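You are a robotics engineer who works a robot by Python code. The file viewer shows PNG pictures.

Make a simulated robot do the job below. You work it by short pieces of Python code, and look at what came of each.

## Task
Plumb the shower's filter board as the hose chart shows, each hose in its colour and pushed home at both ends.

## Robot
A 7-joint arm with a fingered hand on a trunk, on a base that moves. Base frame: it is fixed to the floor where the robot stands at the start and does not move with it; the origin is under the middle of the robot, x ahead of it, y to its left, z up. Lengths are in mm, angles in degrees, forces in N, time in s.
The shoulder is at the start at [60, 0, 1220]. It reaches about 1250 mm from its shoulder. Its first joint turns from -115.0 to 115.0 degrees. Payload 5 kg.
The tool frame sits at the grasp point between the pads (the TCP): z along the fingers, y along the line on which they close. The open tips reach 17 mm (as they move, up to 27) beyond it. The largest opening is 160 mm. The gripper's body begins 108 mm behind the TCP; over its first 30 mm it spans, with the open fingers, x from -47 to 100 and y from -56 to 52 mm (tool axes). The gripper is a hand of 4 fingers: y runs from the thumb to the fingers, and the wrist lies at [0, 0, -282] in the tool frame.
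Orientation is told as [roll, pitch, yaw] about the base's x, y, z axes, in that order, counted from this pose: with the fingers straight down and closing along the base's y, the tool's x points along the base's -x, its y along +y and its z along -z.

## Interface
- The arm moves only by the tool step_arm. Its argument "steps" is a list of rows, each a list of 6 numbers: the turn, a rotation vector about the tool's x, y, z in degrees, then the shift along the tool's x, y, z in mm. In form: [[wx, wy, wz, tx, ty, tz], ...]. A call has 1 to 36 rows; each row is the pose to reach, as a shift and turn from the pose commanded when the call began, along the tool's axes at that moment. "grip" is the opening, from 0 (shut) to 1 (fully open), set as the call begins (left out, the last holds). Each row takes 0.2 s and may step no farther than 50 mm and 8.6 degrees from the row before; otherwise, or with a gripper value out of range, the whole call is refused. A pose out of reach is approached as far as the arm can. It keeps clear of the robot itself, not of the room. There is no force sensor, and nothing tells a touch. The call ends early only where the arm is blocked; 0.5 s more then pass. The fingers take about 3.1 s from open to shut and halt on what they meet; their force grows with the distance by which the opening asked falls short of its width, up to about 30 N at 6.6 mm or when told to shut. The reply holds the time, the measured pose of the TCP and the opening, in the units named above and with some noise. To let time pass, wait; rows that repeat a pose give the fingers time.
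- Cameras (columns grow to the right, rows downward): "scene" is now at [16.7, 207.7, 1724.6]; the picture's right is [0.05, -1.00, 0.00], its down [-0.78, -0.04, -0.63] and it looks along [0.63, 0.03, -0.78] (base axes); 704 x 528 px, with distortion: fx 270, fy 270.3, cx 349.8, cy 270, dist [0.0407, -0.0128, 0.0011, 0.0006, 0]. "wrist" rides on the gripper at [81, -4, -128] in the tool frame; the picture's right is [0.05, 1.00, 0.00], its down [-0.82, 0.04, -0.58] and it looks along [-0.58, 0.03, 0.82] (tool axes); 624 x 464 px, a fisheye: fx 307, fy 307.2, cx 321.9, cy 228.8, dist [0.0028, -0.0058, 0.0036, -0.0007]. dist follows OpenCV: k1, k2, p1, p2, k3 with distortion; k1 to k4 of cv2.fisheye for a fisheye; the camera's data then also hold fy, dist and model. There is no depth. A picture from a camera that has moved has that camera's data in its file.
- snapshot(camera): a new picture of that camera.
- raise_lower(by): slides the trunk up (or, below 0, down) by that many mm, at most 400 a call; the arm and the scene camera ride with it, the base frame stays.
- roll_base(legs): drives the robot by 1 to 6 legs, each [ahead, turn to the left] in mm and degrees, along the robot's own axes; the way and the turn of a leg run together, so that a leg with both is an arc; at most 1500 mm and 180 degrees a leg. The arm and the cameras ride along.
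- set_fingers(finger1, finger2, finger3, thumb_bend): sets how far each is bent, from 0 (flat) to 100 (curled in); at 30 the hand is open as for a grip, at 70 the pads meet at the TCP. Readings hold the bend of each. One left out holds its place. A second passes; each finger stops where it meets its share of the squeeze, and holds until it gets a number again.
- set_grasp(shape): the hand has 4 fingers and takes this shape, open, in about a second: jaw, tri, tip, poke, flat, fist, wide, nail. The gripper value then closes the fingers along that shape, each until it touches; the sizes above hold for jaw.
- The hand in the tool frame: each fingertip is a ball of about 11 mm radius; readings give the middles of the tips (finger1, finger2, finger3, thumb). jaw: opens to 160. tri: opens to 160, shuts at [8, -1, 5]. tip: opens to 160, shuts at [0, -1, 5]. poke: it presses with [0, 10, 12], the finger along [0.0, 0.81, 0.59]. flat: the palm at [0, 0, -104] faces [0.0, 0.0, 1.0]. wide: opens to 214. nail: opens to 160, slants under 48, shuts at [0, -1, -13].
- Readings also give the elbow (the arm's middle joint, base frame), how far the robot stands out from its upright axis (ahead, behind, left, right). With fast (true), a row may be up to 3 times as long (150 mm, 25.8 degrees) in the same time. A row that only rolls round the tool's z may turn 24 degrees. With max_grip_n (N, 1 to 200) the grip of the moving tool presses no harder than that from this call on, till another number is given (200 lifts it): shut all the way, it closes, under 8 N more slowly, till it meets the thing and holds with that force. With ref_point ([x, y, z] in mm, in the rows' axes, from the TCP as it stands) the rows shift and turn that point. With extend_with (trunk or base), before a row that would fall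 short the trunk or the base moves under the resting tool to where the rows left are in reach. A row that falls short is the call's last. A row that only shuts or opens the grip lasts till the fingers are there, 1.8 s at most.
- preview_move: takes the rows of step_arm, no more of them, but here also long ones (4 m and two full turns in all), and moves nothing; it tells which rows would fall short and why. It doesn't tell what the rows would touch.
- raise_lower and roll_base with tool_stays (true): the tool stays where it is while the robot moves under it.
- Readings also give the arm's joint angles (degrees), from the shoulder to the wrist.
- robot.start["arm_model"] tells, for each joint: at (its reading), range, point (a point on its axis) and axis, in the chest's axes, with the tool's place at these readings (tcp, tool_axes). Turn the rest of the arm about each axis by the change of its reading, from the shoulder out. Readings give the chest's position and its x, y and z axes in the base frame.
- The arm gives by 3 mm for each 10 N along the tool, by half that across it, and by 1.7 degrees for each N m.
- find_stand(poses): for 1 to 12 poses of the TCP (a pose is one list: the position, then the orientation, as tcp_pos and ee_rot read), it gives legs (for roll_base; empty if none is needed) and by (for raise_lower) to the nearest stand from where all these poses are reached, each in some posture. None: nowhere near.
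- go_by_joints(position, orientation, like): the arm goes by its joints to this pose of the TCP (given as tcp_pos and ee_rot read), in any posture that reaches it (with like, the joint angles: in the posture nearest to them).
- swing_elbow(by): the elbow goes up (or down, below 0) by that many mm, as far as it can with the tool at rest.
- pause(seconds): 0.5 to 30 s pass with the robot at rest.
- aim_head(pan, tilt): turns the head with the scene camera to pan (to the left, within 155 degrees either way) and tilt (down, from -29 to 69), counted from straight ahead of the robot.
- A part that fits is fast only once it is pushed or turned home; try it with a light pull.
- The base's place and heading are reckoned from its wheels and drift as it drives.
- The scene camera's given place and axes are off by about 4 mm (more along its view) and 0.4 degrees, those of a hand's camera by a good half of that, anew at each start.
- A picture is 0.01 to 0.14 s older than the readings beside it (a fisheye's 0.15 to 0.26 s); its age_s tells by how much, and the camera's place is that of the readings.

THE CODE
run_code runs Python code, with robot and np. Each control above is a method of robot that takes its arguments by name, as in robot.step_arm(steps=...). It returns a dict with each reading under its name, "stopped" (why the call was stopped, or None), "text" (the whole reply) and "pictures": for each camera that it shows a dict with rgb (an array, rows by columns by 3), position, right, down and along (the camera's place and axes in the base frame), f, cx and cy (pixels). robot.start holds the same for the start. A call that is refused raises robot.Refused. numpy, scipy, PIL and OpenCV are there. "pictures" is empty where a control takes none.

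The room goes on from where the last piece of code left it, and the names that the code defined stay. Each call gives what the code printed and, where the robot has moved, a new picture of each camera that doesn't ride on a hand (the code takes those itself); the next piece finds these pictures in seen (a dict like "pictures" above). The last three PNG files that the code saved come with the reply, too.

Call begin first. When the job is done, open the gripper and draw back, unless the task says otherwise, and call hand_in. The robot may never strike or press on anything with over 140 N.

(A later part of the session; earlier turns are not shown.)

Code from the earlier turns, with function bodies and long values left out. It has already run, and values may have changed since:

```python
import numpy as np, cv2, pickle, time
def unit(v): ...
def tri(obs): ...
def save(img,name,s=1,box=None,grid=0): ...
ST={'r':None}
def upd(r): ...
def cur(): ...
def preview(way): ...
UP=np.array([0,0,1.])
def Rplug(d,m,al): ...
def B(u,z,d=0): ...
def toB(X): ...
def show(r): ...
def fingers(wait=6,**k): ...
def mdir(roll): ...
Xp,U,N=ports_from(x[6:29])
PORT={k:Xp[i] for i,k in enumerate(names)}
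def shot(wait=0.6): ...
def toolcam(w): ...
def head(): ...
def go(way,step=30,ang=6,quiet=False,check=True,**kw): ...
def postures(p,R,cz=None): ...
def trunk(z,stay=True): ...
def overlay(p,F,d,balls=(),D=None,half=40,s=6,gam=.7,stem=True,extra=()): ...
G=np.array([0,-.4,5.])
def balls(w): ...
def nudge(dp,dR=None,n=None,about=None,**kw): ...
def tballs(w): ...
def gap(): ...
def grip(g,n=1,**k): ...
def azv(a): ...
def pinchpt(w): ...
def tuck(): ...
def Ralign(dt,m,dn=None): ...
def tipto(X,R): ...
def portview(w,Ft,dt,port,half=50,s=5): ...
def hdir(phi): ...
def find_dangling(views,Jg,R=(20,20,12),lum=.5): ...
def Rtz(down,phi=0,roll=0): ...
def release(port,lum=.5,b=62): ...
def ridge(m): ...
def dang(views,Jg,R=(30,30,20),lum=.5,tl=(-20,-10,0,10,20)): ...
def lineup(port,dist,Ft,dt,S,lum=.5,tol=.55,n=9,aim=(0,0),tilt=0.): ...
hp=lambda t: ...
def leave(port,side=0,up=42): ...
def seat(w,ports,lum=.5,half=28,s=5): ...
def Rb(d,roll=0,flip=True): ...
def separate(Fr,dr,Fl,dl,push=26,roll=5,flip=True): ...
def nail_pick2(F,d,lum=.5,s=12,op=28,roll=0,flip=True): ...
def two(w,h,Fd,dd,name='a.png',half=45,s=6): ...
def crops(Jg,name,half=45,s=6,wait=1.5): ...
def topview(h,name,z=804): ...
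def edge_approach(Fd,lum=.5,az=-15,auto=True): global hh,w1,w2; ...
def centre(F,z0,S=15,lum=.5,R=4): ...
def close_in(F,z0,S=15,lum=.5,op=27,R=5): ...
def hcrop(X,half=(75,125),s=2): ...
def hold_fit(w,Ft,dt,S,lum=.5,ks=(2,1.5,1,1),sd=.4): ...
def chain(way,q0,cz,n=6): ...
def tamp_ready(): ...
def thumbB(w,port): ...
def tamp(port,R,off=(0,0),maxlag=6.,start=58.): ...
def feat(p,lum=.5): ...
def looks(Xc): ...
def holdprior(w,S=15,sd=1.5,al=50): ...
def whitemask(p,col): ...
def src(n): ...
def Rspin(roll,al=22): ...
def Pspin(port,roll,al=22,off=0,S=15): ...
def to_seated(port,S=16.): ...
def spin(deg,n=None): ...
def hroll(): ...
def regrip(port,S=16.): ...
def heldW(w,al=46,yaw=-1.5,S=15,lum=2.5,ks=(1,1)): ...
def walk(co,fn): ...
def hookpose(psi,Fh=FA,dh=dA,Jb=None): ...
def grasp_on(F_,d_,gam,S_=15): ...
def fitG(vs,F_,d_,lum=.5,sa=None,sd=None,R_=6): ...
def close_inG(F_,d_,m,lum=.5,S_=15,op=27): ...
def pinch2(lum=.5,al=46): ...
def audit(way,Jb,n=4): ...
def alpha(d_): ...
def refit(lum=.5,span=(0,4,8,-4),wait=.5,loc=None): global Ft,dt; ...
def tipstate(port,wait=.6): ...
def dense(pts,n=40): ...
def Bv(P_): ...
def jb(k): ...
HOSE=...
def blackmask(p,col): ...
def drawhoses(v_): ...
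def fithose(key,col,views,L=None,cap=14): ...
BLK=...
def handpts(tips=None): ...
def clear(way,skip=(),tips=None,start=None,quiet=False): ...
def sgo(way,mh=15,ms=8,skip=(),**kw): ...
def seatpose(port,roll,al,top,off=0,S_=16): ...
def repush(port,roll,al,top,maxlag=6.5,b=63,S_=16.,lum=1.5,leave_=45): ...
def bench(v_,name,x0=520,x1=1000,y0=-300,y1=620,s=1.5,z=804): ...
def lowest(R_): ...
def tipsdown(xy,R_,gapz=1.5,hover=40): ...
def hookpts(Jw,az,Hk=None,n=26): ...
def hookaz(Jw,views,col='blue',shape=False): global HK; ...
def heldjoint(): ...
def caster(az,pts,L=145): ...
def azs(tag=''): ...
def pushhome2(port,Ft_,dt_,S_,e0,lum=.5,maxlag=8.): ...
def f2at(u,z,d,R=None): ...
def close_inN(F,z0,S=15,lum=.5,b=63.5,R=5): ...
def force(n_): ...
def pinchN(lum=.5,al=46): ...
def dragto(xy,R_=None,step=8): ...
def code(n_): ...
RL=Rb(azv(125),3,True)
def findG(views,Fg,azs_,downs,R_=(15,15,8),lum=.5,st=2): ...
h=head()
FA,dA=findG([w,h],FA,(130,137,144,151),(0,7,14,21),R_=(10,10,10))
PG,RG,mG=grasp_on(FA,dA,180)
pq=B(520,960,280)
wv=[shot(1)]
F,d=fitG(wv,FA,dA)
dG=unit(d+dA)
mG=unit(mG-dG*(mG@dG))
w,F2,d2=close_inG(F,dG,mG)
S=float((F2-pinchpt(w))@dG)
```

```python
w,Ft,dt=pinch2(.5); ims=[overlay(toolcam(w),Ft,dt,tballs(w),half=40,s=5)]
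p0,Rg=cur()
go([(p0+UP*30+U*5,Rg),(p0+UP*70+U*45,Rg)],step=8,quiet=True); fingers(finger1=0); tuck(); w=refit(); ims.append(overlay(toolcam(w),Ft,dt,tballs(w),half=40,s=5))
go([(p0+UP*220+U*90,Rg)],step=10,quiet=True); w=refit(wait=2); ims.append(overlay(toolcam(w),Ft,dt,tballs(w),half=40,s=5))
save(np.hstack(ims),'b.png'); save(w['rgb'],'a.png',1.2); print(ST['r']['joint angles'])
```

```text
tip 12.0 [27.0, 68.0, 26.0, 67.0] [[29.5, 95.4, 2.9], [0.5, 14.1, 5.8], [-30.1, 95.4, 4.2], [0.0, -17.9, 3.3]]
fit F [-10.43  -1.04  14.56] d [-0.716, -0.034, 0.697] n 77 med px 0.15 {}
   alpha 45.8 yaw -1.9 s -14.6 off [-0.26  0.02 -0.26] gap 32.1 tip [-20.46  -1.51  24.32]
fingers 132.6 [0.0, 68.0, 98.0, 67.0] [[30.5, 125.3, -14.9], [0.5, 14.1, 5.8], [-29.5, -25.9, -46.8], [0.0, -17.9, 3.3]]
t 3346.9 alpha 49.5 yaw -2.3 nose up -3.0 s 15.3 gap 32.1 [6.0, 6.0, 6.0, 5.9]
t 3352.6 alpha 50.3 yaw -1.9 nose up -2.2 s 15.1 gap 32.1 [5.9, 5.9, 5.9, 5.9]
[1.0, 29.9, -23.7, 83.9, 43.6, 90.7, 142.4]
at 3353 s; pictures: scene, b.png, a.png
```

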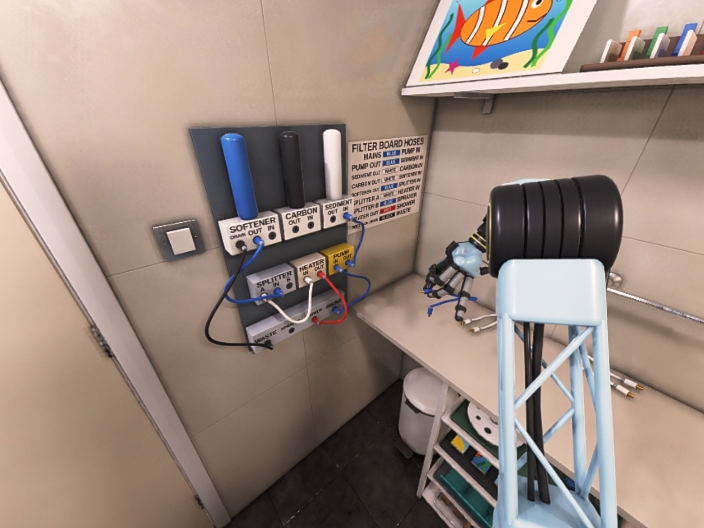

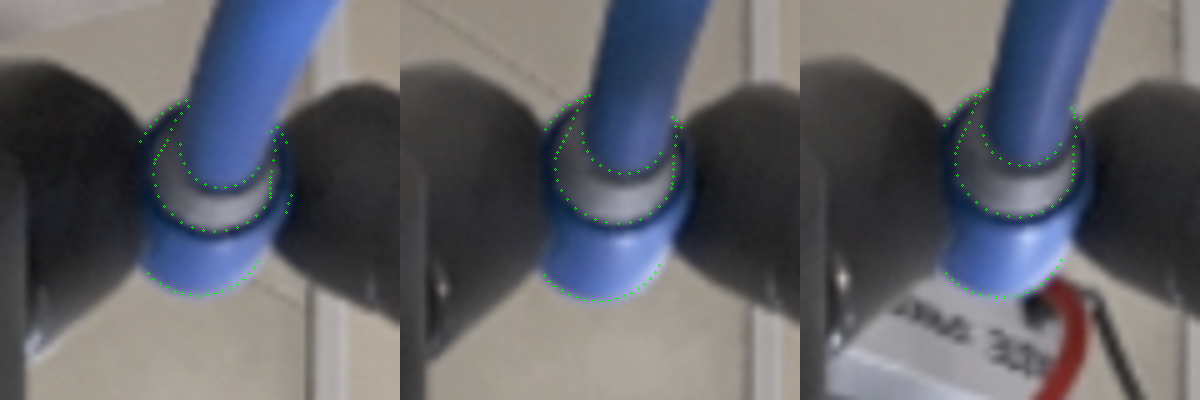

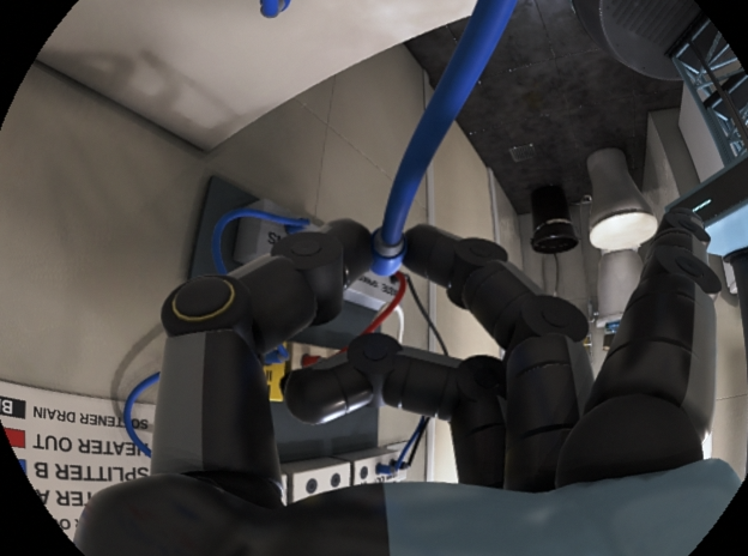

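```python
p1=B(575,1030,260)
go([(p1,Rb(azv(321),0,True))],step=15,ang=4,quiet=True)
for a in (40,120,195,266):
    go([(p1,Rb(azv(a),0,True))],step=15,ang=5,quiet=True); print(a,ST['r']['joint angles'],gap())
w=refit(wait=1); save(w['rgb'],'a.png',1.2)
```

```text
40 [-10.8, 22.4, -19.0, 85.9, 7.4, 73.1, 86.3] 32.101401838549044
120 [-0.5, 21.4, -5.0, 86.2, 1.9, 72.2, 10.5] 32.101401838549044
195 [8.9, 21.7, 7.9, 85.7, -3.2, 72.9, -60.1] 32.101401838549044
266 [18.2, 22.6, 20.6, 85.6, -7.9, 73.6, -127.2] 32.101401838549044
t 3370.8 alpha 50.9 yaw -2.9 nose up -39.2 s 16.0 gap 32.1 [6.1, 6.2, 6.2, 6.1]
at 3371 s; pictures: scene, a.png
```

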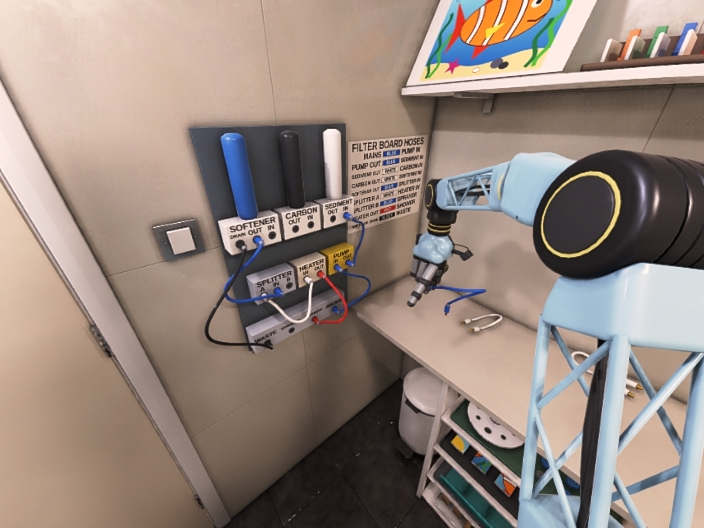

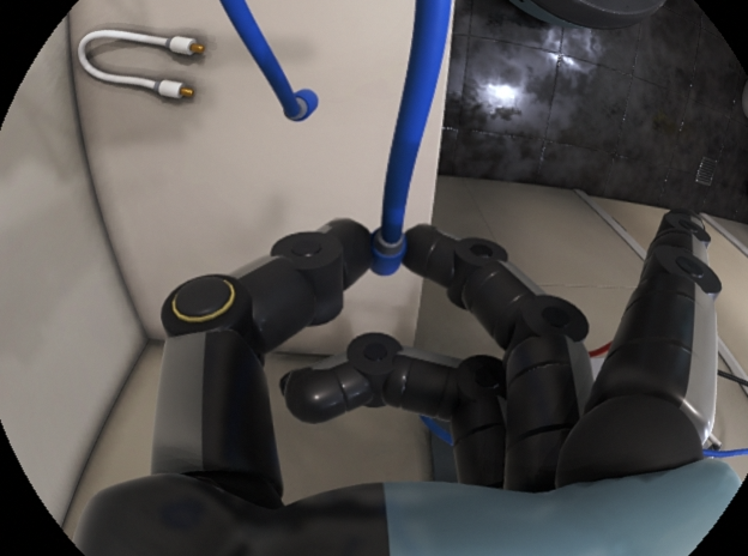

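```python
SWIVEL[0]=True
Ri=Ralign(dt,mdir(0)); tipt=Ft+14*dt
way=[(B(440,1110,230),Rtz(70,0)),(B(300,1150,175),Rtz(58,0)),(B(235,1150,140),Ri)]
clear(way); print(preview(way)[:150])
sgo(way,step=12,ang=4)
clear([(B(235,890,140),Ri)])
trunk(700,stay=False); print(toB(cur()[0]))
w=refit(wait=1.5); save(w['rgb'],'a.png',1.2)
```

```text
leg 0 (153, 'f2', 'red', [426.0, 1104.0, 228.0]) (207, 'f3', 'top', [440.0, 1156.0, 215.0])
  leg 1 (132, 'f2', 'red', [347.0, 1127.0, 197.0]) (158, 'f3', 'top', [300.0, 1198.0, 170.0])
  leg 2 (106, 'f3', 'blue2', [191.0, 1206.0, 150.0]) (129, 'f3', 'top', [233.0, 1198.0, 141.0])
every row is in reach
fingertips at the last pose, as now bent (base frame): [[142.0, 410.0, 1137.0], [255.0, 444.0, 1143.0], [292.0, 433.0, 1206.0], 
  leg 0 (54, 'thumb', 'white', [253.0, 958.0, 137.0]) (124, 'thumb', 'bot', [253.0, 938.0, 137.0])
t 3383.0 pos [270.6 439.1 890.5] rot [ -3.2 -39.3  90.1] open 132.7 q [  12.7   -6.5   34.1  112.6   24.6   37.  -126.2] elbow [  69.4 -148.8 1204.4] chestz 703.6 stop None
[234.76 890.5  141.05]
t 3384.7 alpha 53.5 yaw -3.0 nose up 2.9 s 15.0 gap 32.1 [5.0, 5.2, 5.2, 5.0]
at 3385 s; pictures: scene, a.png
```

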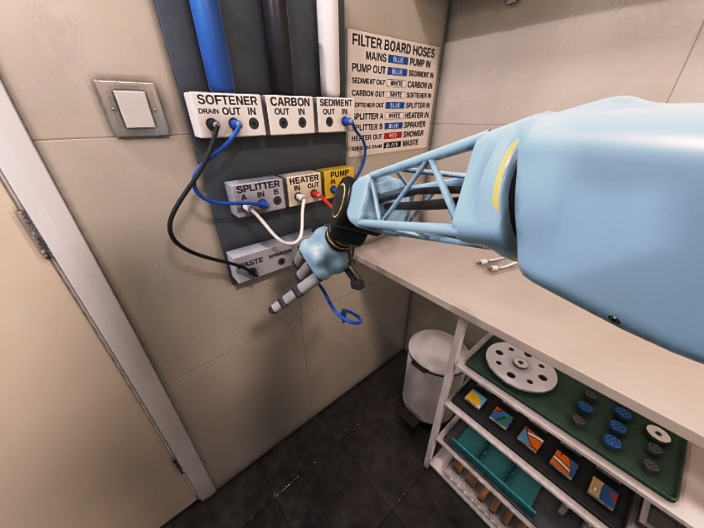

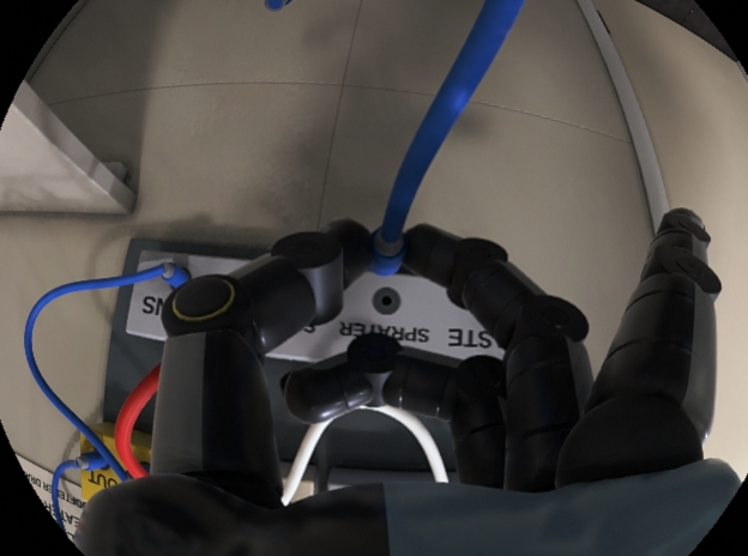

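```python
port='SPRAYER'
Ri=Ralign(dt,mdir(0)); tipt=Ft+14*dt
way=[(tipto(PORT[port]-N*50,Ri),Ri),(tipto(PORT[port]-N*16,Ri),Ri)]
clear(way+[(tipto(PORT[port]+N*14,Ri),Ri)])
go(way,step=12,quiet=True)
w,e,dw=tipstate(port)
save(w['rgb'],'a.png',1.2); save(hcrop(B(230,930,60),(55,50),7),'b.png'); save(portview(w,Ft,dt,port,half=45,s=5),'c.png')
```

```text
leg 0 (12, 'f3', 'white', [248.0, 942.0, 85.0]) (66, 'thumb', 'bot', [241.0, 882.0, 79.0])
  leg 1 (6, 'f3', 'white', [248.0, 942.0, 68.0]) (32, 'thumb', 'bot', [241.0, 882.0, 45.0])
  leg 2 (-6, 'thumb', 'white', [262.0, 961.0, 72.0]) (2, 'thumb', 'bot', [241.0, 882.0, 15.0])
t 3387.5 alpha 54.3 yaw -4.1 nose up 1.0 s 15.1 gap 32.1 [4.7, 5.0, 4.7, 4.2]
   ball centre [-0.05 -1.91 18.53] yaw 0.9 up 1.0 ports 0.5
at 3388 s; pictures: scene, a.png, b.png, c.png
```

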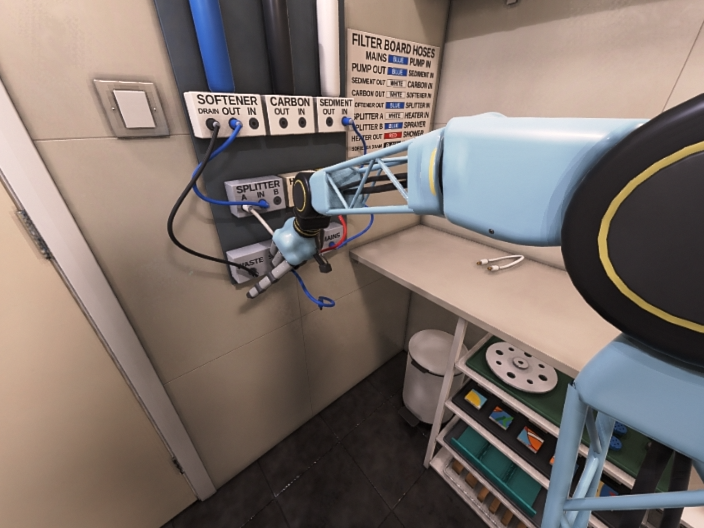

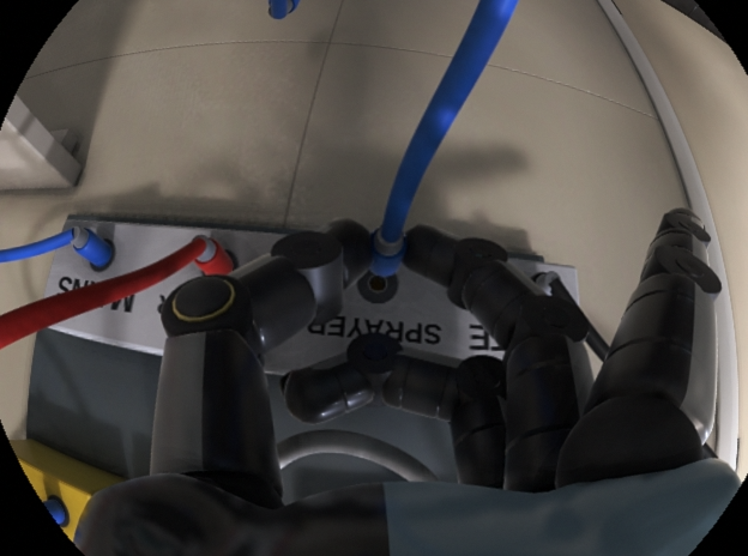

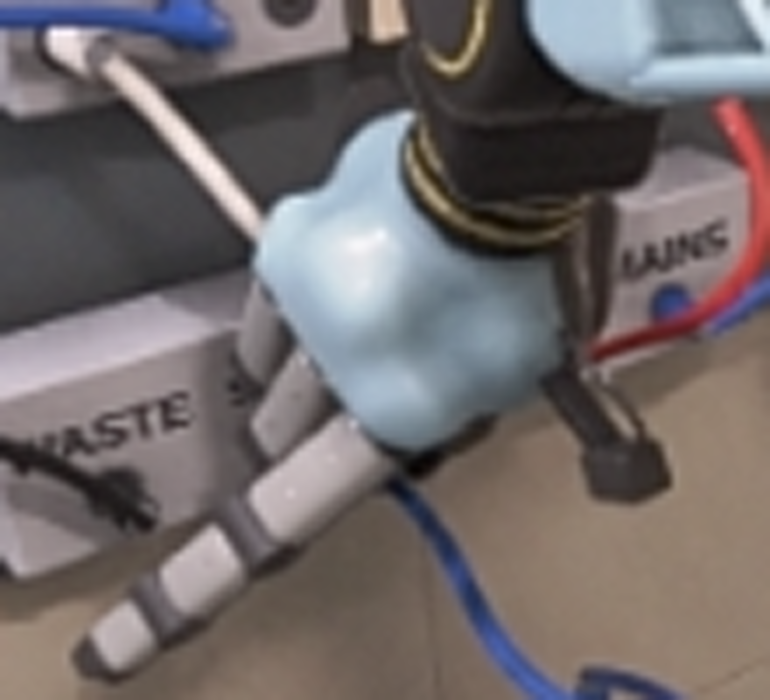

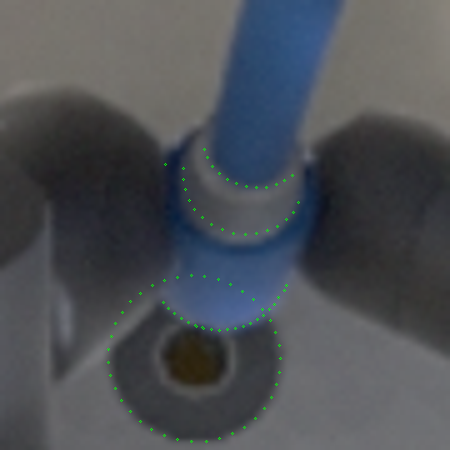

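```python
w,Ft,dt,e=lineup(port,3,Ft,dt,S,aim=(0,.2),tol=.6)
save(portview(w,Ft,dt,port,half=45,s=5),'c.png')
if np.hypot(e[0],e[1]-.2)<.9:
    ok,w,Ft,dt,lag=pushhome2(port,Ft,dt,S,e[2],.5); print(ok,lag); save(w['rgb'],'b.png',1.2)
```

```text
tip [ 0.11 -1.92 14.73] ang [1.32 0.99] ports 0.5 gap 32.1
  tip [-0.42 -0.33  2.91] ang [0.17 1.47] ports 0.5 gap 32.1
  tip [0.05 0.28 3.29] ang [-0.13  1.3 ] ports 0.5 gap 32.1
  cmd 3.0 lag 0.2 hand [1.43 1.8  0.44] seen [1.21 1.63 0.44] ang [-0.58  1.19] gap 32.1 np None
  cmd 6.0 lag -0.4 hand [ 0.94  2.7  -3.07] seen [ 0.9   2.71 -3.11] ang [-0.39  0.73] gap 32.1 np None
  cmd 9.0 lag 2.0 hand [ 0.34  1.55 -3.75] seen [ 0.15  1.55 -3.77] ang [-0.63  0.63] gap 32.1 np None
  cmd 12.0 lag 1.2 hand [-0.23  1.35 -7.49] seen [-0.6   1.59 -7.51] ang [-1.02  1.03] gap 32.1 np None
  cmd 15.0 lag 2.3 hand [ 1.04  0.98 -9.36] seen [ 0.68  1.42 -9.43] ang [-0.59  1.47] gap 34.2 np None
  cmd 17.2 lag 3.7 hand [  1.02   1.32 -10.22] seen [  0.51   1.85 -10.3 ] ang [-0.41  1.74] gap 33.3 np None
  cmd 19.4 lag 3.8 hand [  1.43   0.91 -12.29] seen [  0.86   1.32 -12.4 ] ang [-0.8   1.22] gap 33.3 np None
  cmd 21.6 lag 3.3 hand [  0.43   0.56 -15.02] seen [ -0.13   0.97 -15.11] ang [-0.54  1.52] gap 33.3 np None
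  cmd 23.8 lag 5.3 hand [  0.33   0.28 -15.19] seen [ -0.27   0.72 -15.25] ang [-0.43  1.29] gap 33.3 np None
  cmd 26.0 lag 7.2 hand [  0.89   0.48 -15.49] seen [  0.21   1.04 -15.54] ang [-0.25  1.58] gap 33.3 np None
  cmd 28.2 lag 9.1 hand [  0.99   0.14 -15.86] seen [  0.36   0.71 -15.86] ang [-0.13  1.84] gap 33.3 np None
  cmd 17.3 lag -0.9 hand [  0.95   0.88 -14.97] seen [  0.79   1.38 -15.03] ang [0.23 1.79] gap 33.3 np None
  pull test: fast 0.89
  cmd 24.3 lag 5.2 hand [  0.43   0.75 -15.81] seen [ -0.01   1.12 -15.81] ang [-0.13  1.89] gap 33.3 np None
True 5.1559267557166315
at 3408 s; pictures: scene, c.png, a.png, b.png
```

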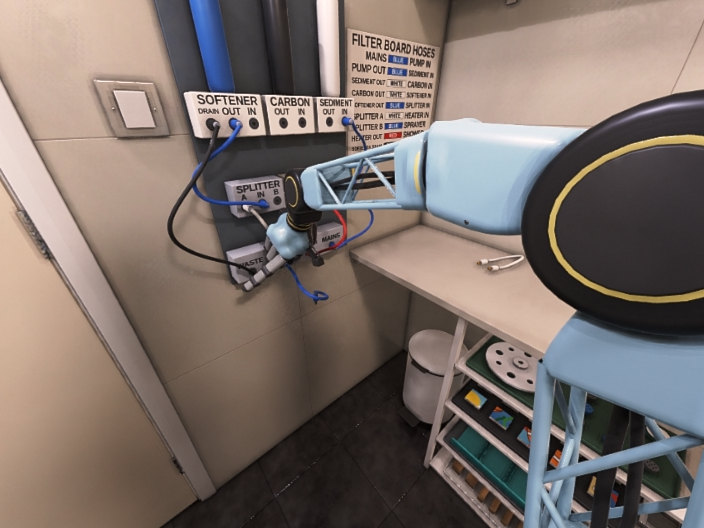

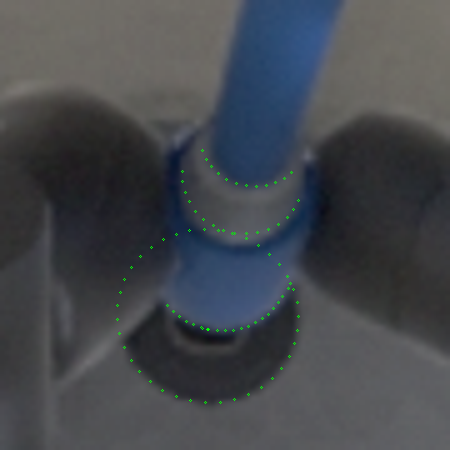

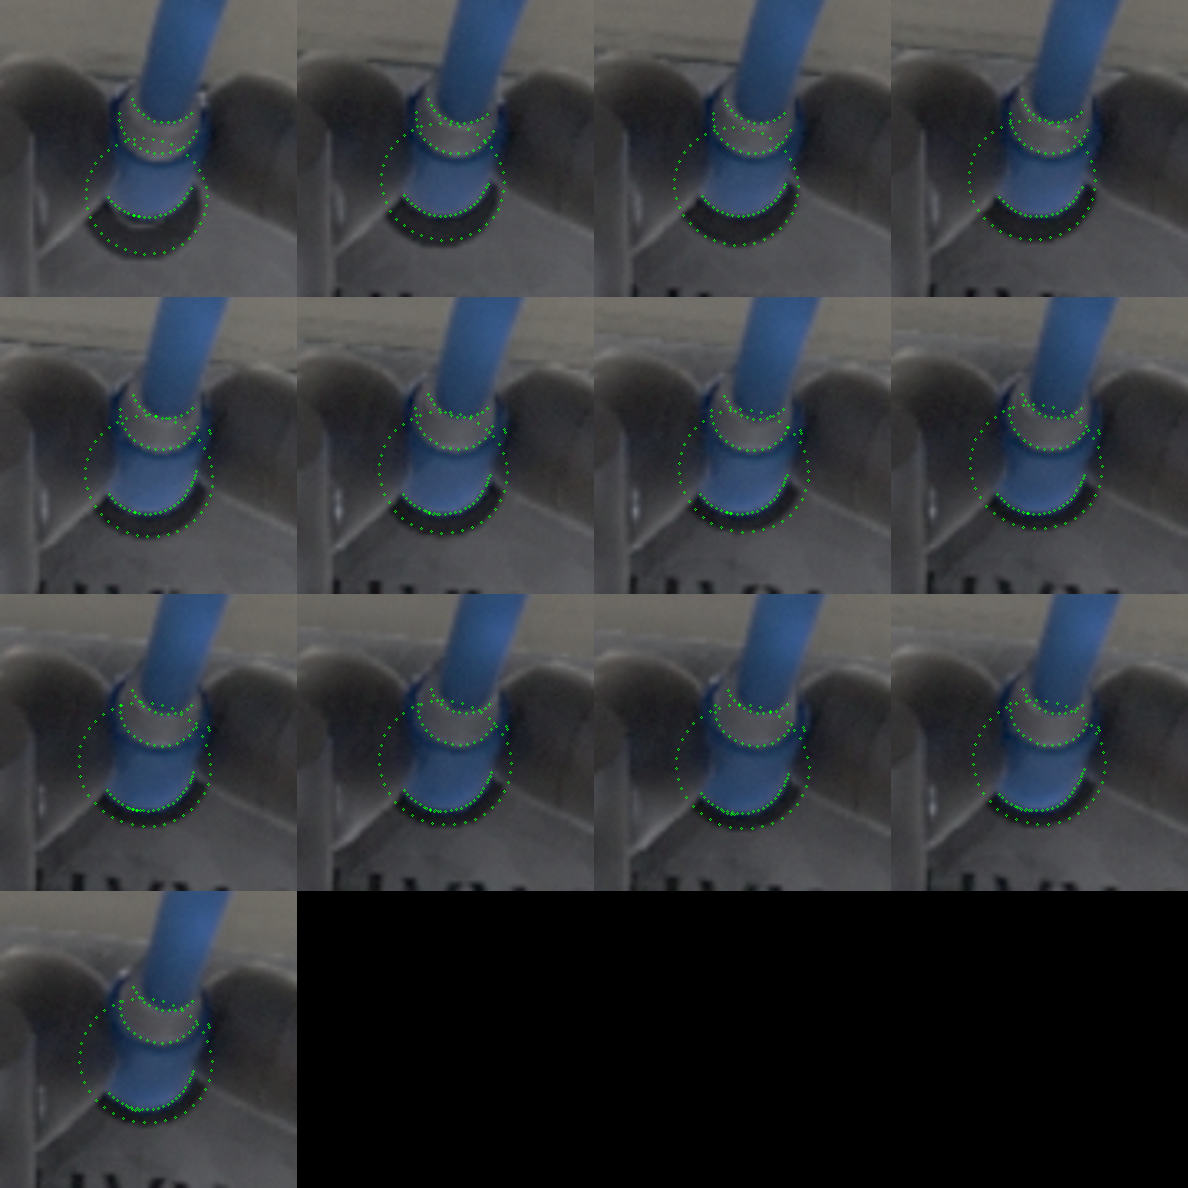

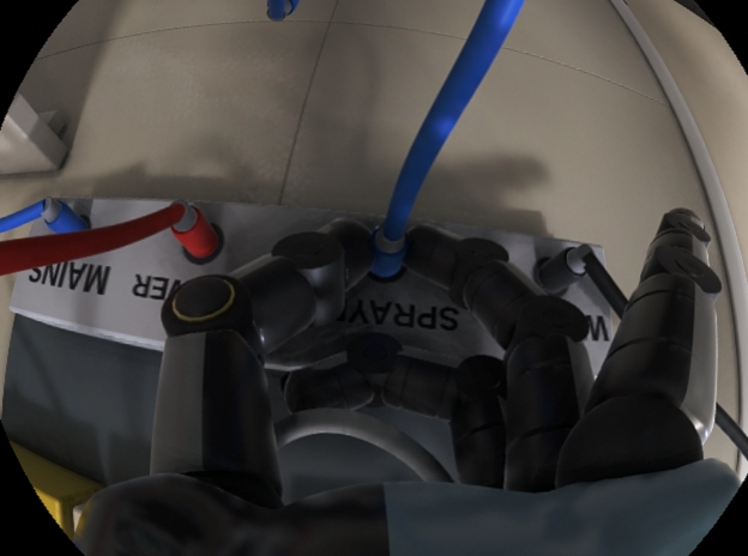

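```python
im=release(port,.5,b=60); ims=[]
for s_ in (12,14,16):
    nudge(-N*s_-UP*1.5,n=4); w=shot(); ims.append(w['rgb'])
save(np.hstack(ims),'a.png'); save(im,'c.png')
```

```text
seated front face [ 0.28  0.18 -2.79] ang [-0.52  2.18]
at 3417 s; pictures: scene, a.png, c.png
```

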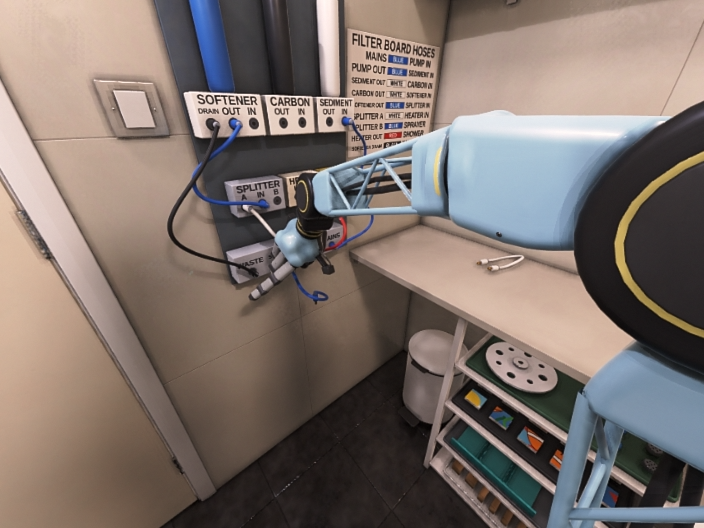

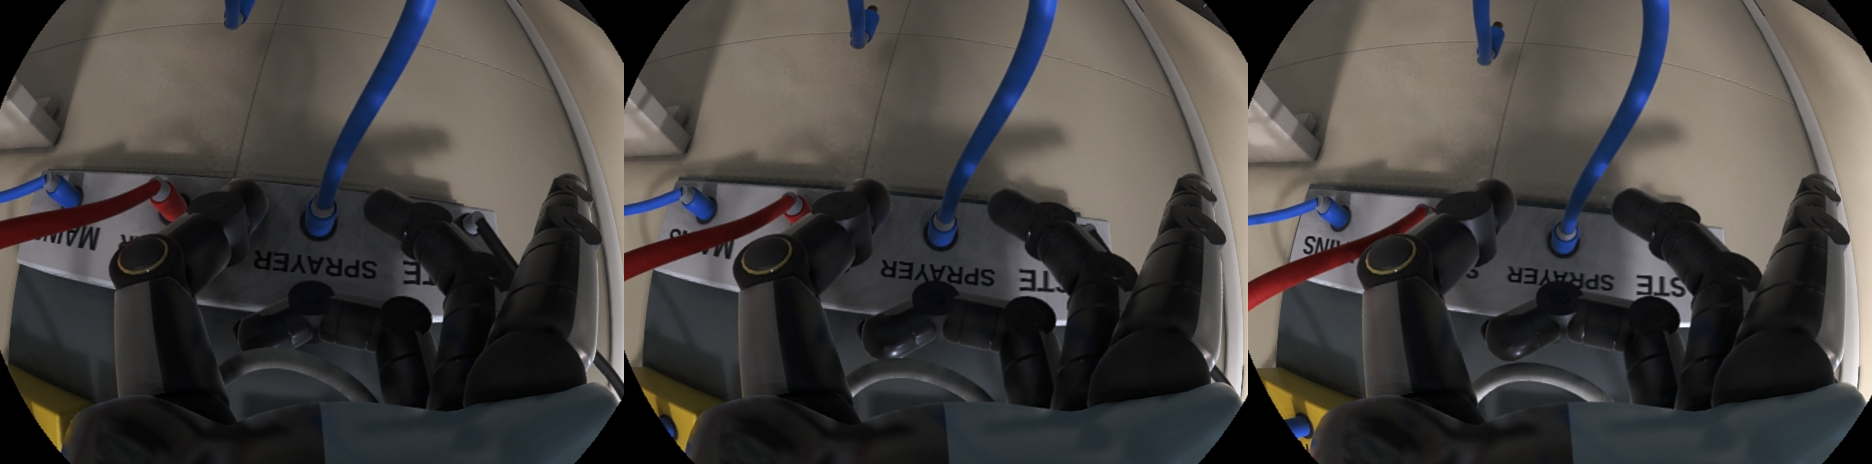

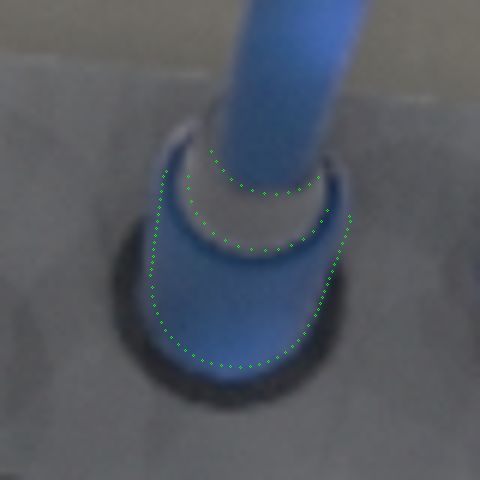

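```python
nudge(-N*30+UP*3,n=4); w0=shot(); nudge(-N*45+UP*10+U*20,n=5)
w=shot(1.5); h=head()
save(np.hstack([w0['rgb'],w['rgb']]),'a.png',1.2,None,50); save(h['rgb'],'b.png',7,(260,240,370,330),10); print(toB(cur()[0]))
```

```text
[242.19 894.4  131.12]
at 3421 s; pictures: scene, a.png, b.png
```

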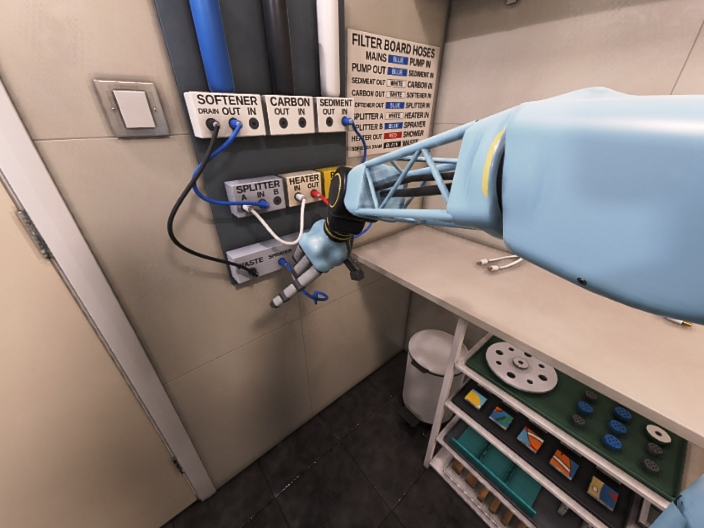

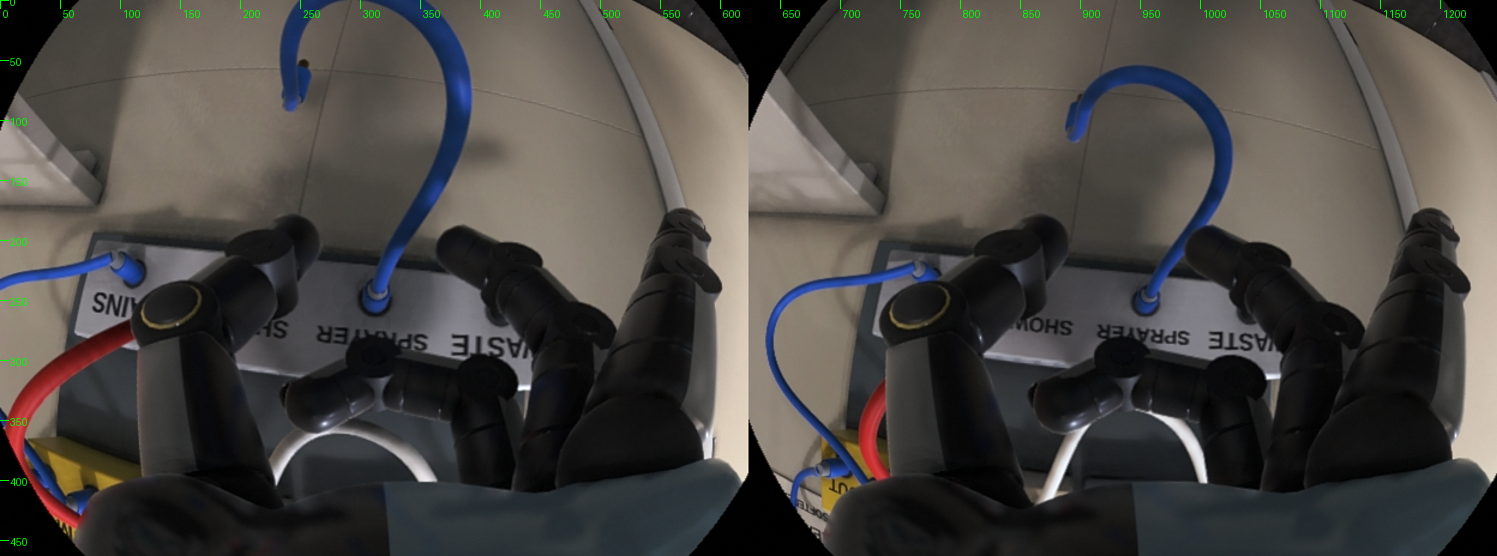

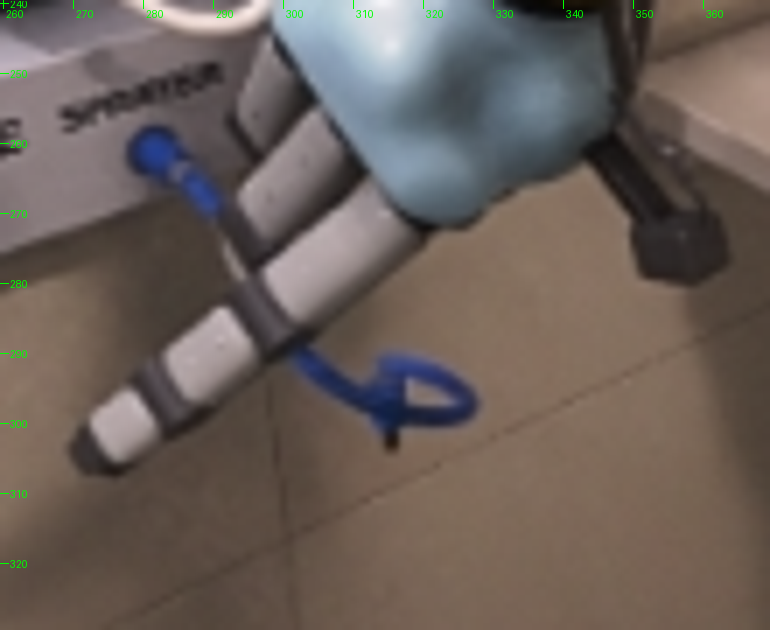

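```python
J,rr=tri([(w0,(241,86)),(w,(271,112)),(h,(314.7,292.5))]); print(toB(J),rr)
Fd,dd=dang([w0,w,h],J,R=(8,8,8),tl=(-10,0,10))
jb_=toB(Fd-32*dd)
HOSE['blue3']=np.array([[224,880,32],[218,872,75],[208,855,120],[218,825,155],[250,795,150],[275,775,115],jb_])
fithose('blue3','blue',[w0,w,h],L=318)
save(np.hstack([drawhoses(w0),drawhoses(w)]),'a.png',1.2); save(drawhoses(h),'b.png',5,(230,180,400,330))
```

```text
[290.59 771.7   55.42] [1.36 1.16 0.4 ]
fit F [331.15 515.63 748.77] d [0.012, 0.021, -1.0] n 310 med px 0.306 {}
score 6.08 F [289.02 748.77  59.94] joint [288.71 780.76  60.65] d [ 0.01 -0.02 -1.  ]
blue3 [[224.0, 880.0, 32.0], [219.0, 880.0, 76.0], [209.0, 854.0, 116.0], [223.0, 841.0, 164.0], [260.0, 812.0, 152.0], [282.0, 794.0, 110.0], [289.0, 781.0, 61.0]] len 301
at 3421 s; pictures: a.png, b.png
```

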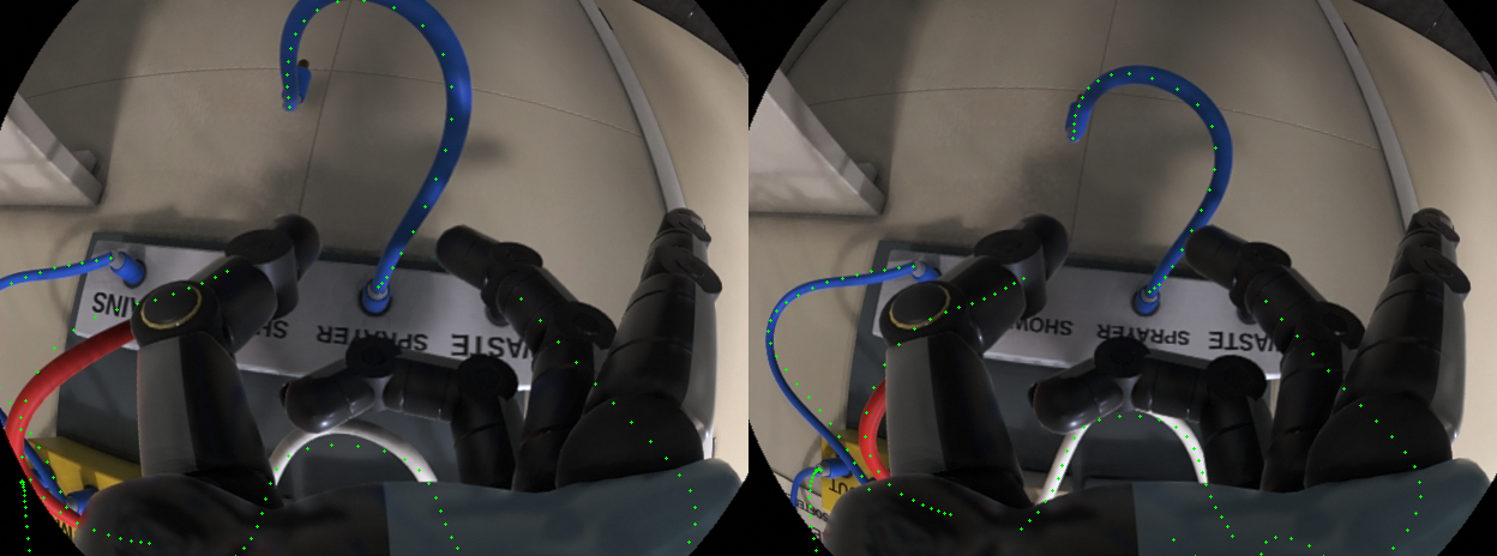

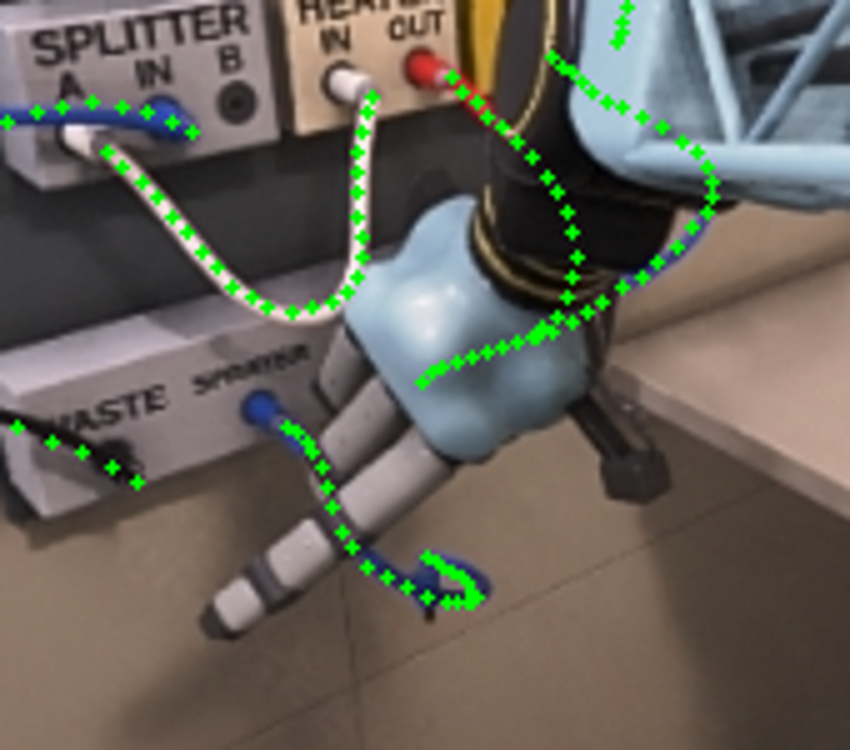

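```python
TIPO=[[30,126,-16],[0,25,6],[-30,126,-16],[0,-27,4]]
def cl1(P_,R_,keys,tips=TIPO):
    nm,Pt,rr=handpts(tips); X=toB(P_+Pt@R_.T); out=[]
    for k in keys:
        C=dense(HOSE[k],80)
        if k=='blue3': C=C[:-3]
        D_=np.linalg.norm(X[:,None]-C[None],axis=2).min(1)-rr-4; j=D_.argmin(); out.append('%s %d %s'%(k,round(D_[j]),nm[j]))
    for k in ('bot','wall'):
        b=BLK[k]; lo,hi=np.array(b[0::2]),np.array(b[1::2]); D_=np.linalg.norm(np.maximum(np.maximum(lo-X,X-hi),0),axis=1)-rr; j=D_.argmin(); out.append('%s %d %s'%(k,round(D_[j]),nm[j]))
    return out
for al in (58,63,68,73):
    for ph in (30,40,50,58):
        R_=Rplug(-UP,-hdir(ph),al); P_=Fd+UP*15-R_@G; print(al,ph,cl1(P_,R_,['blue3','red','blueM']),'wrist',toB(P_-282*R_[:,2]).round(0))
R_=Rplug(-UP,-hdir(48),68); P_=Fd+UP*15-R_@G
print([np.round(q,0).tolist() for q in postures(P_,R_,650)])
```

```text
58 30 ['blue3 -14 thumb', 'red 8 cam', 'blueM 43 f1', 'bot 40 f1', 'wall 46 f1'] wrist [411. 916. 271.]
58 40 ['blue3 -10 thumb', 'red 1 cam', 'blueM 39 f1', 'bot 32 f1', 'wall 28 f1'] wrist [446. 916. 246.]
58 50 ['blue3 -5 thumb', 'red -3 cam', 'blueM 35 f1', 'bot 26 f1', 'wall 12 f1'] wrist [476. 916. 216.]
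58 58 ['blue3 -2 thumb', 'red -1 cam', 'blueM 32 f1', 'bot 21 f1', 'wall 2 f1'] wrist [496. 916. 189.]
63 30 ['blue3 -9 thumb', 'red 18 cam', 'blueM 48 f1', 'bot 42 f1', 'wall 49 f1'] wrist [417. 894. 281.]
63 40 ['blue3 -5 thumb', 'red 12 cam', 'blueM 43 f1', 'bot 36 f1', 'wall 31 f1'] wrist [454. 894. 256.]
63 50 ['blue3 -2 thumb', 'red 10 cam', 'blueM 39 f1', 'bot 30 f1', 'wall 14 f1'] wrist [485. 894. 224.]
63 58 ['blue3 0 thumb', 'red 12 cam', 'blueM 36 f1', 'bot 26 f1', 'wall 3 f1'] wrist [506. 894. 195.]
68 30 ['blue3 -3 thumb', 'red 30 cam', 'blueM 52 f1', 'bot 45 f1', 'wall 52 f1'] wrist [422. 871. 290.]
68 40 ['blue3 -1 thumb', 'red 25 cam', 'blueM 48 f1', 'bot 40 f1', 'wall 33 f1'] wrist [460. 871. 264.]
68 50 ['blue3 2 thumb', 'red 24 cam', 'blueM 44 f1', 'bot 35 f1', 'wall 16 f1'] wrist [493. 871. 231.]
68 58 ['blue3 3 thumb', 'red 26 cam', 'blueM 41 f1', 'bot 31 f1', 'wall 5 f1'] wrist [515. 871. 201.]
73 30 ['blue3 3 thumb', 'red 43 cam', 'blueM 57 f1', 'bot 47 f1', 'wall 55 f1'] wrist [427. 848. 297.]
73 40 ['blue3 3 thumb', 'red 38 cam', 'blueM 53 f1', 'bot 43 f1', 'wall 35 f1'] wrist [466. 848. 270.]
73 50 ['blue3 4 thumb', 'red 38 cam', 'blueM 50 f1', 'bot 39 f1', 'wall 18 f1'] wrist [500. 848. 236.]
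73 58 ['blue3 6 thumb', 'red 40 cam', 'blueM 47 f1', 'bot 36 f1', 'wall 7 f1'] wrist [522. 848. 205.]
[[-14.0, 23.0, -12.0, 102.0, 78.0, 77.0, -32.0], [-33.0, 27.0, -38.0, 102.0, -95.0, -86.0, 147.0], [7.0, 23.0, 14.0, 102.0, 71.0, 69.0, -29.0], [26.0, 27.0, 39.0, 102.0, 62.0, 60.0, -25.0], [-14.0, 23.0, -13.0, 102.0, -102.0, -77.0, 148.0], [45.0, 80.0, 107.0, 102.0, -38.0, 45.0, 50.0], [48.0, 64.0, 93.0, 102.0, -7.0, 39.0, 25.0], [39.0, 35.0, 59.0, 102.0, 49.0, 51.0, -17.0], [4.0, 23.0, 10.0, 102.0, -108.0, -70.0, 150.0]]
at 3421 s; pictures: none, as the robot has not moved
```

```python
AL2=68; hh=hdir(45); Rg=Rplug(-UP,-hh,AL2); P=Fd+UP*15-Rg@G
sgo([(B(262,905,190),Rtz(56,0,0))],mh=8,step=12)
for k in range(3): fingers(finger1=100,finger2=55,thumb_bend=55)
show(ST['r'])
way=[(B(350,885,215),Rtz(50,10,0)),(B(385,860,205),Rtz(42,20,80)),(B(385,830,190),Rtz(32,35,165)),(P-hh*95+UP*15,Rg)]
clear(way); print(preview(way[:3])[:200])
```

```text
fingers 42.9 [100.0, 55.0, 100.0, 57.0] [[30.3, -24.8, -52.3], [-0.1, 40.7, 5.3], [-30.0, -25.0, -51.8], [-0.1, -31.5, -4.2]]
  leg 0 (48, 'f2', 'blue3', [231.0, 897.0, 192.0]) (140, 'thumb', 'bench', [400.0, 901.0, 220.0])
  leg 1 (52, 'f2', 'red', [364.0, 912.0, 178.0]) (97, 'thumb', 'bench', [421.0, 859.0, 270.0])
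  leg 2 (52, 'f2', 'red', [369.0, 910.0, 175.0]) (60, 'f3', 'bench', [460.0, 847.0, 212.0])
  leg 3 (55, 'thumb', 'blue3', [340.0, 782.0, 155.0]) (8, 'palm', 'bench', [485.0, 852.0, 255.0])
every row is in reach
fingertips at the last pose, as now bent (base frame): [[405.0, 335.0, 878.0], [444.0, 407.0, 837.0], [434.0, 316.0, 829.0], [394.0, 357.0, 826.0]]
at 3432 s; pictures: scene
```

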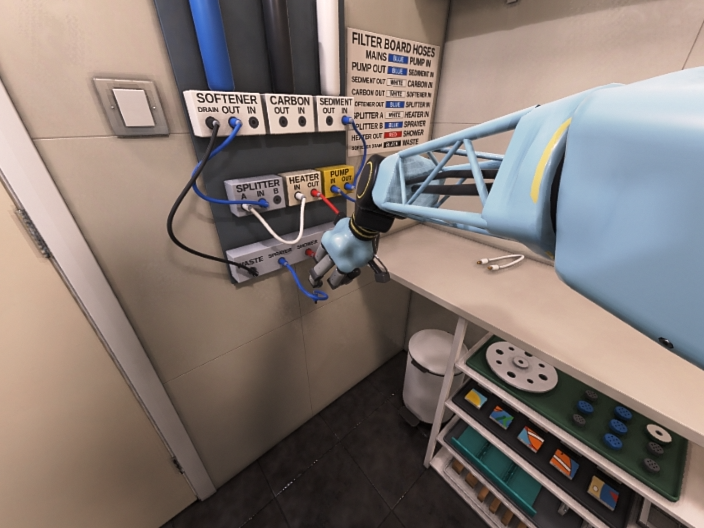

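```python
sgo(way[:3],step=15,ang=6)
pre=(P-hh*65+UP*30,Rg); print(preview([pre,(P-hh*35+UP*5,Rg),(P,Rg)])[:200])
sgo([pre],step=12,ang=4,ms=12)
upd(robot.set_grasp(shape='tip')); grip(34/160,3,max_grip_n=200); upd(robot.pause(seconds=1.5)); show(ST['r']); print(ST['r']['joint angles'])
w1=shot(1); h=head(); save(drawhoses(w1),'a.png',1.3); save(h['rgb'],'b.png',4,(230,130,480,340))
```

```text
every row is in reach
fingertips at the last pose, as now bent (base frame): [[340.0, 469.0, 813.0], [363.0, 543.0, 764.0], [355.0, 452.0, 758.0], [314.0, 490.0, 767.0]]
tip 34.6 [2.0, 62.0, 4.0, 62.0] [[29.4, 124.4, -15.1], [-0.1, 28.5, 5.3], [-30.2, 120.5, -10.6], [-0.1, -30.5, 3.8]]
[17.2, 22.6, 19.3, 105.5, 68.3, 68.3, -32.1]
at 3449 s; pictures: scene, a.png, b.png
```

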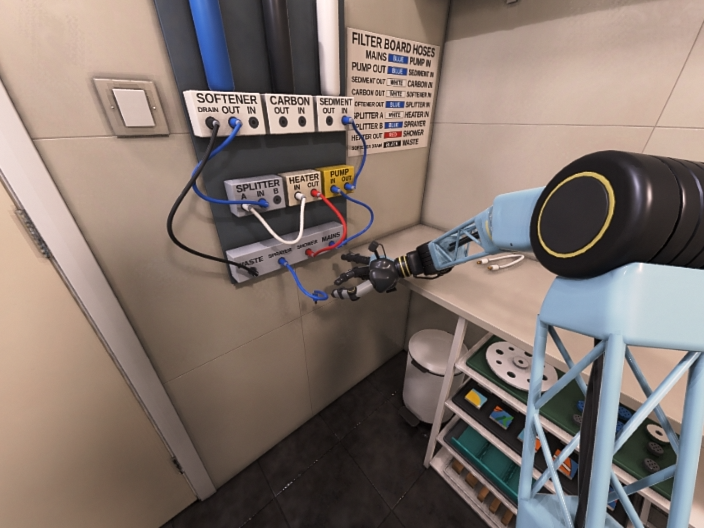

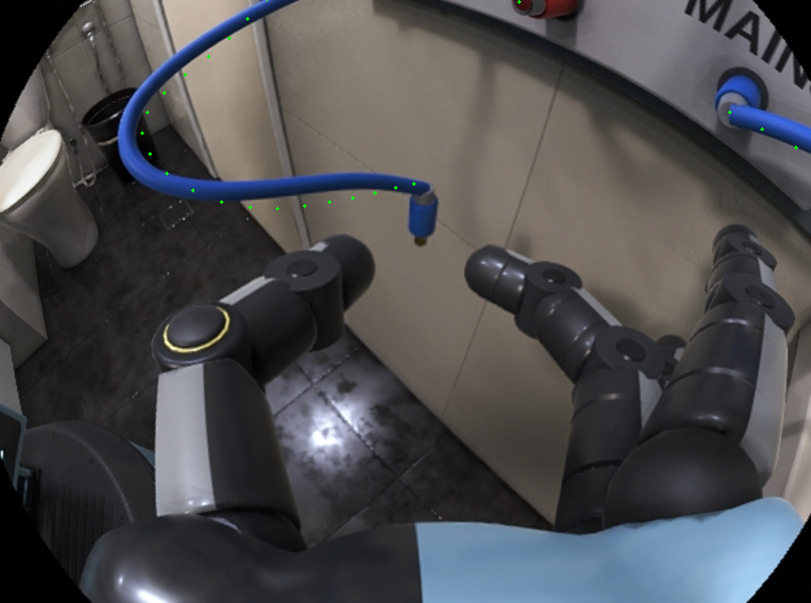

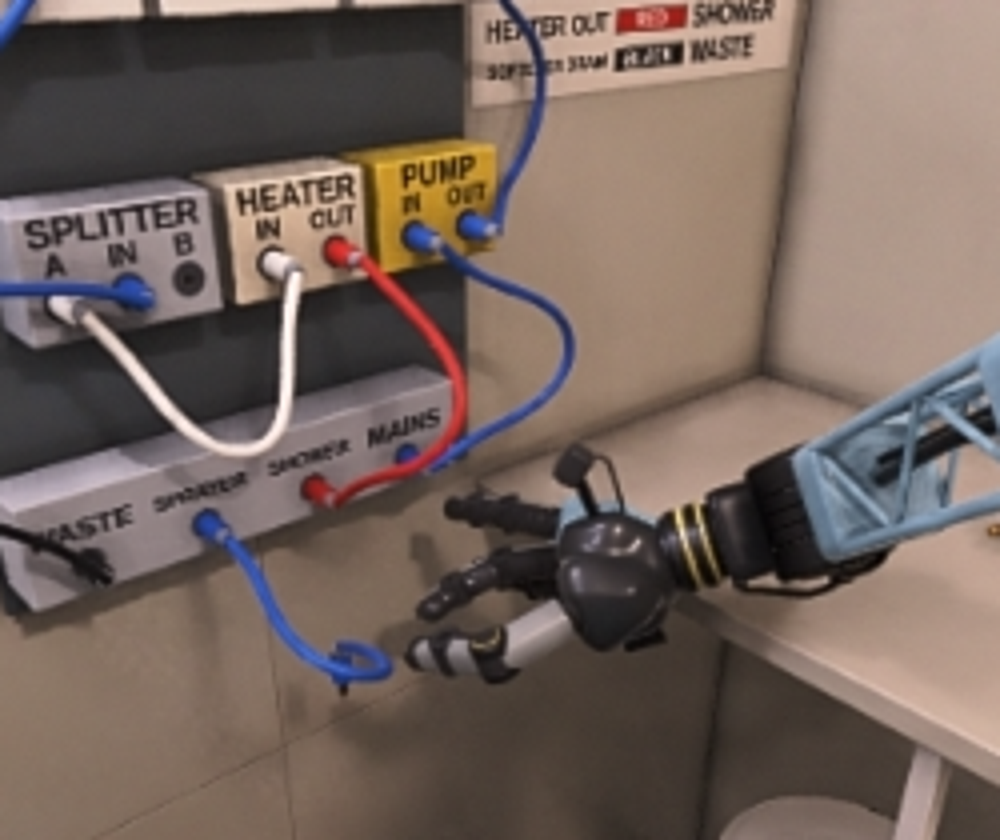

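```python
go([(P-hh*36+UP*6,Rg)],step=10,quiet=True); w2=shot(1.)
F=find_dangling([w1,w2],Fd+UP*32,R=(10,10,10))
fithose('blue3','blue',[w0,w1,w2,h],L=318)
save(np.hstack([overlay(v_,F,-UP,balls(v_),half=45,s=5) for v_ in (w1,w2)]),'b.png')
w,F2,d=close_in(F,F[2]); S=float(pinchpt(w)[2]-F2[2]); print(toB(F2),S)
save(overlay(w,F2,d,balls(w),half=50,s=5),'c.png'); save(w['rgb'],'a.png',1.2)
```

```text
fit F [333.36 519.22 744.72] d [0.011, -0.004, -1.0] n 200 med px 0.444 {}
score 7.24 F [290.93 744.72  56.18]
blue3 [[224.0, 880.0, 32.0], [219.0, 880.0, 76.0], [209.0, 854.0, 116.0], [223.0, 841.0, 164.0], [260.0, 812.0, 152.0], [282.0, 794.0, 110.0], [289.0, 781.0, 61.0]] len 301
fit F [334.79 521.44 745.34] d [0.009, -0.014, -1.0] n 98 med px 0.202 {}
fit F [333.18 519.77 744.01] d [0.012, -0.014, -1.0] n 98 med px 0.187 {}
  err [1.36 0.02 0.29]
fit F [333.72 520.76 744.98] d [0.012, -0.014, -1.0] n 94 med px 0.131 {}
  err [0.46 0.02 0.27]
[291.17 744.98  54.62] 14.729080325100085
at 3459 s; pictures: scene, b.png, c.png, a.png
```

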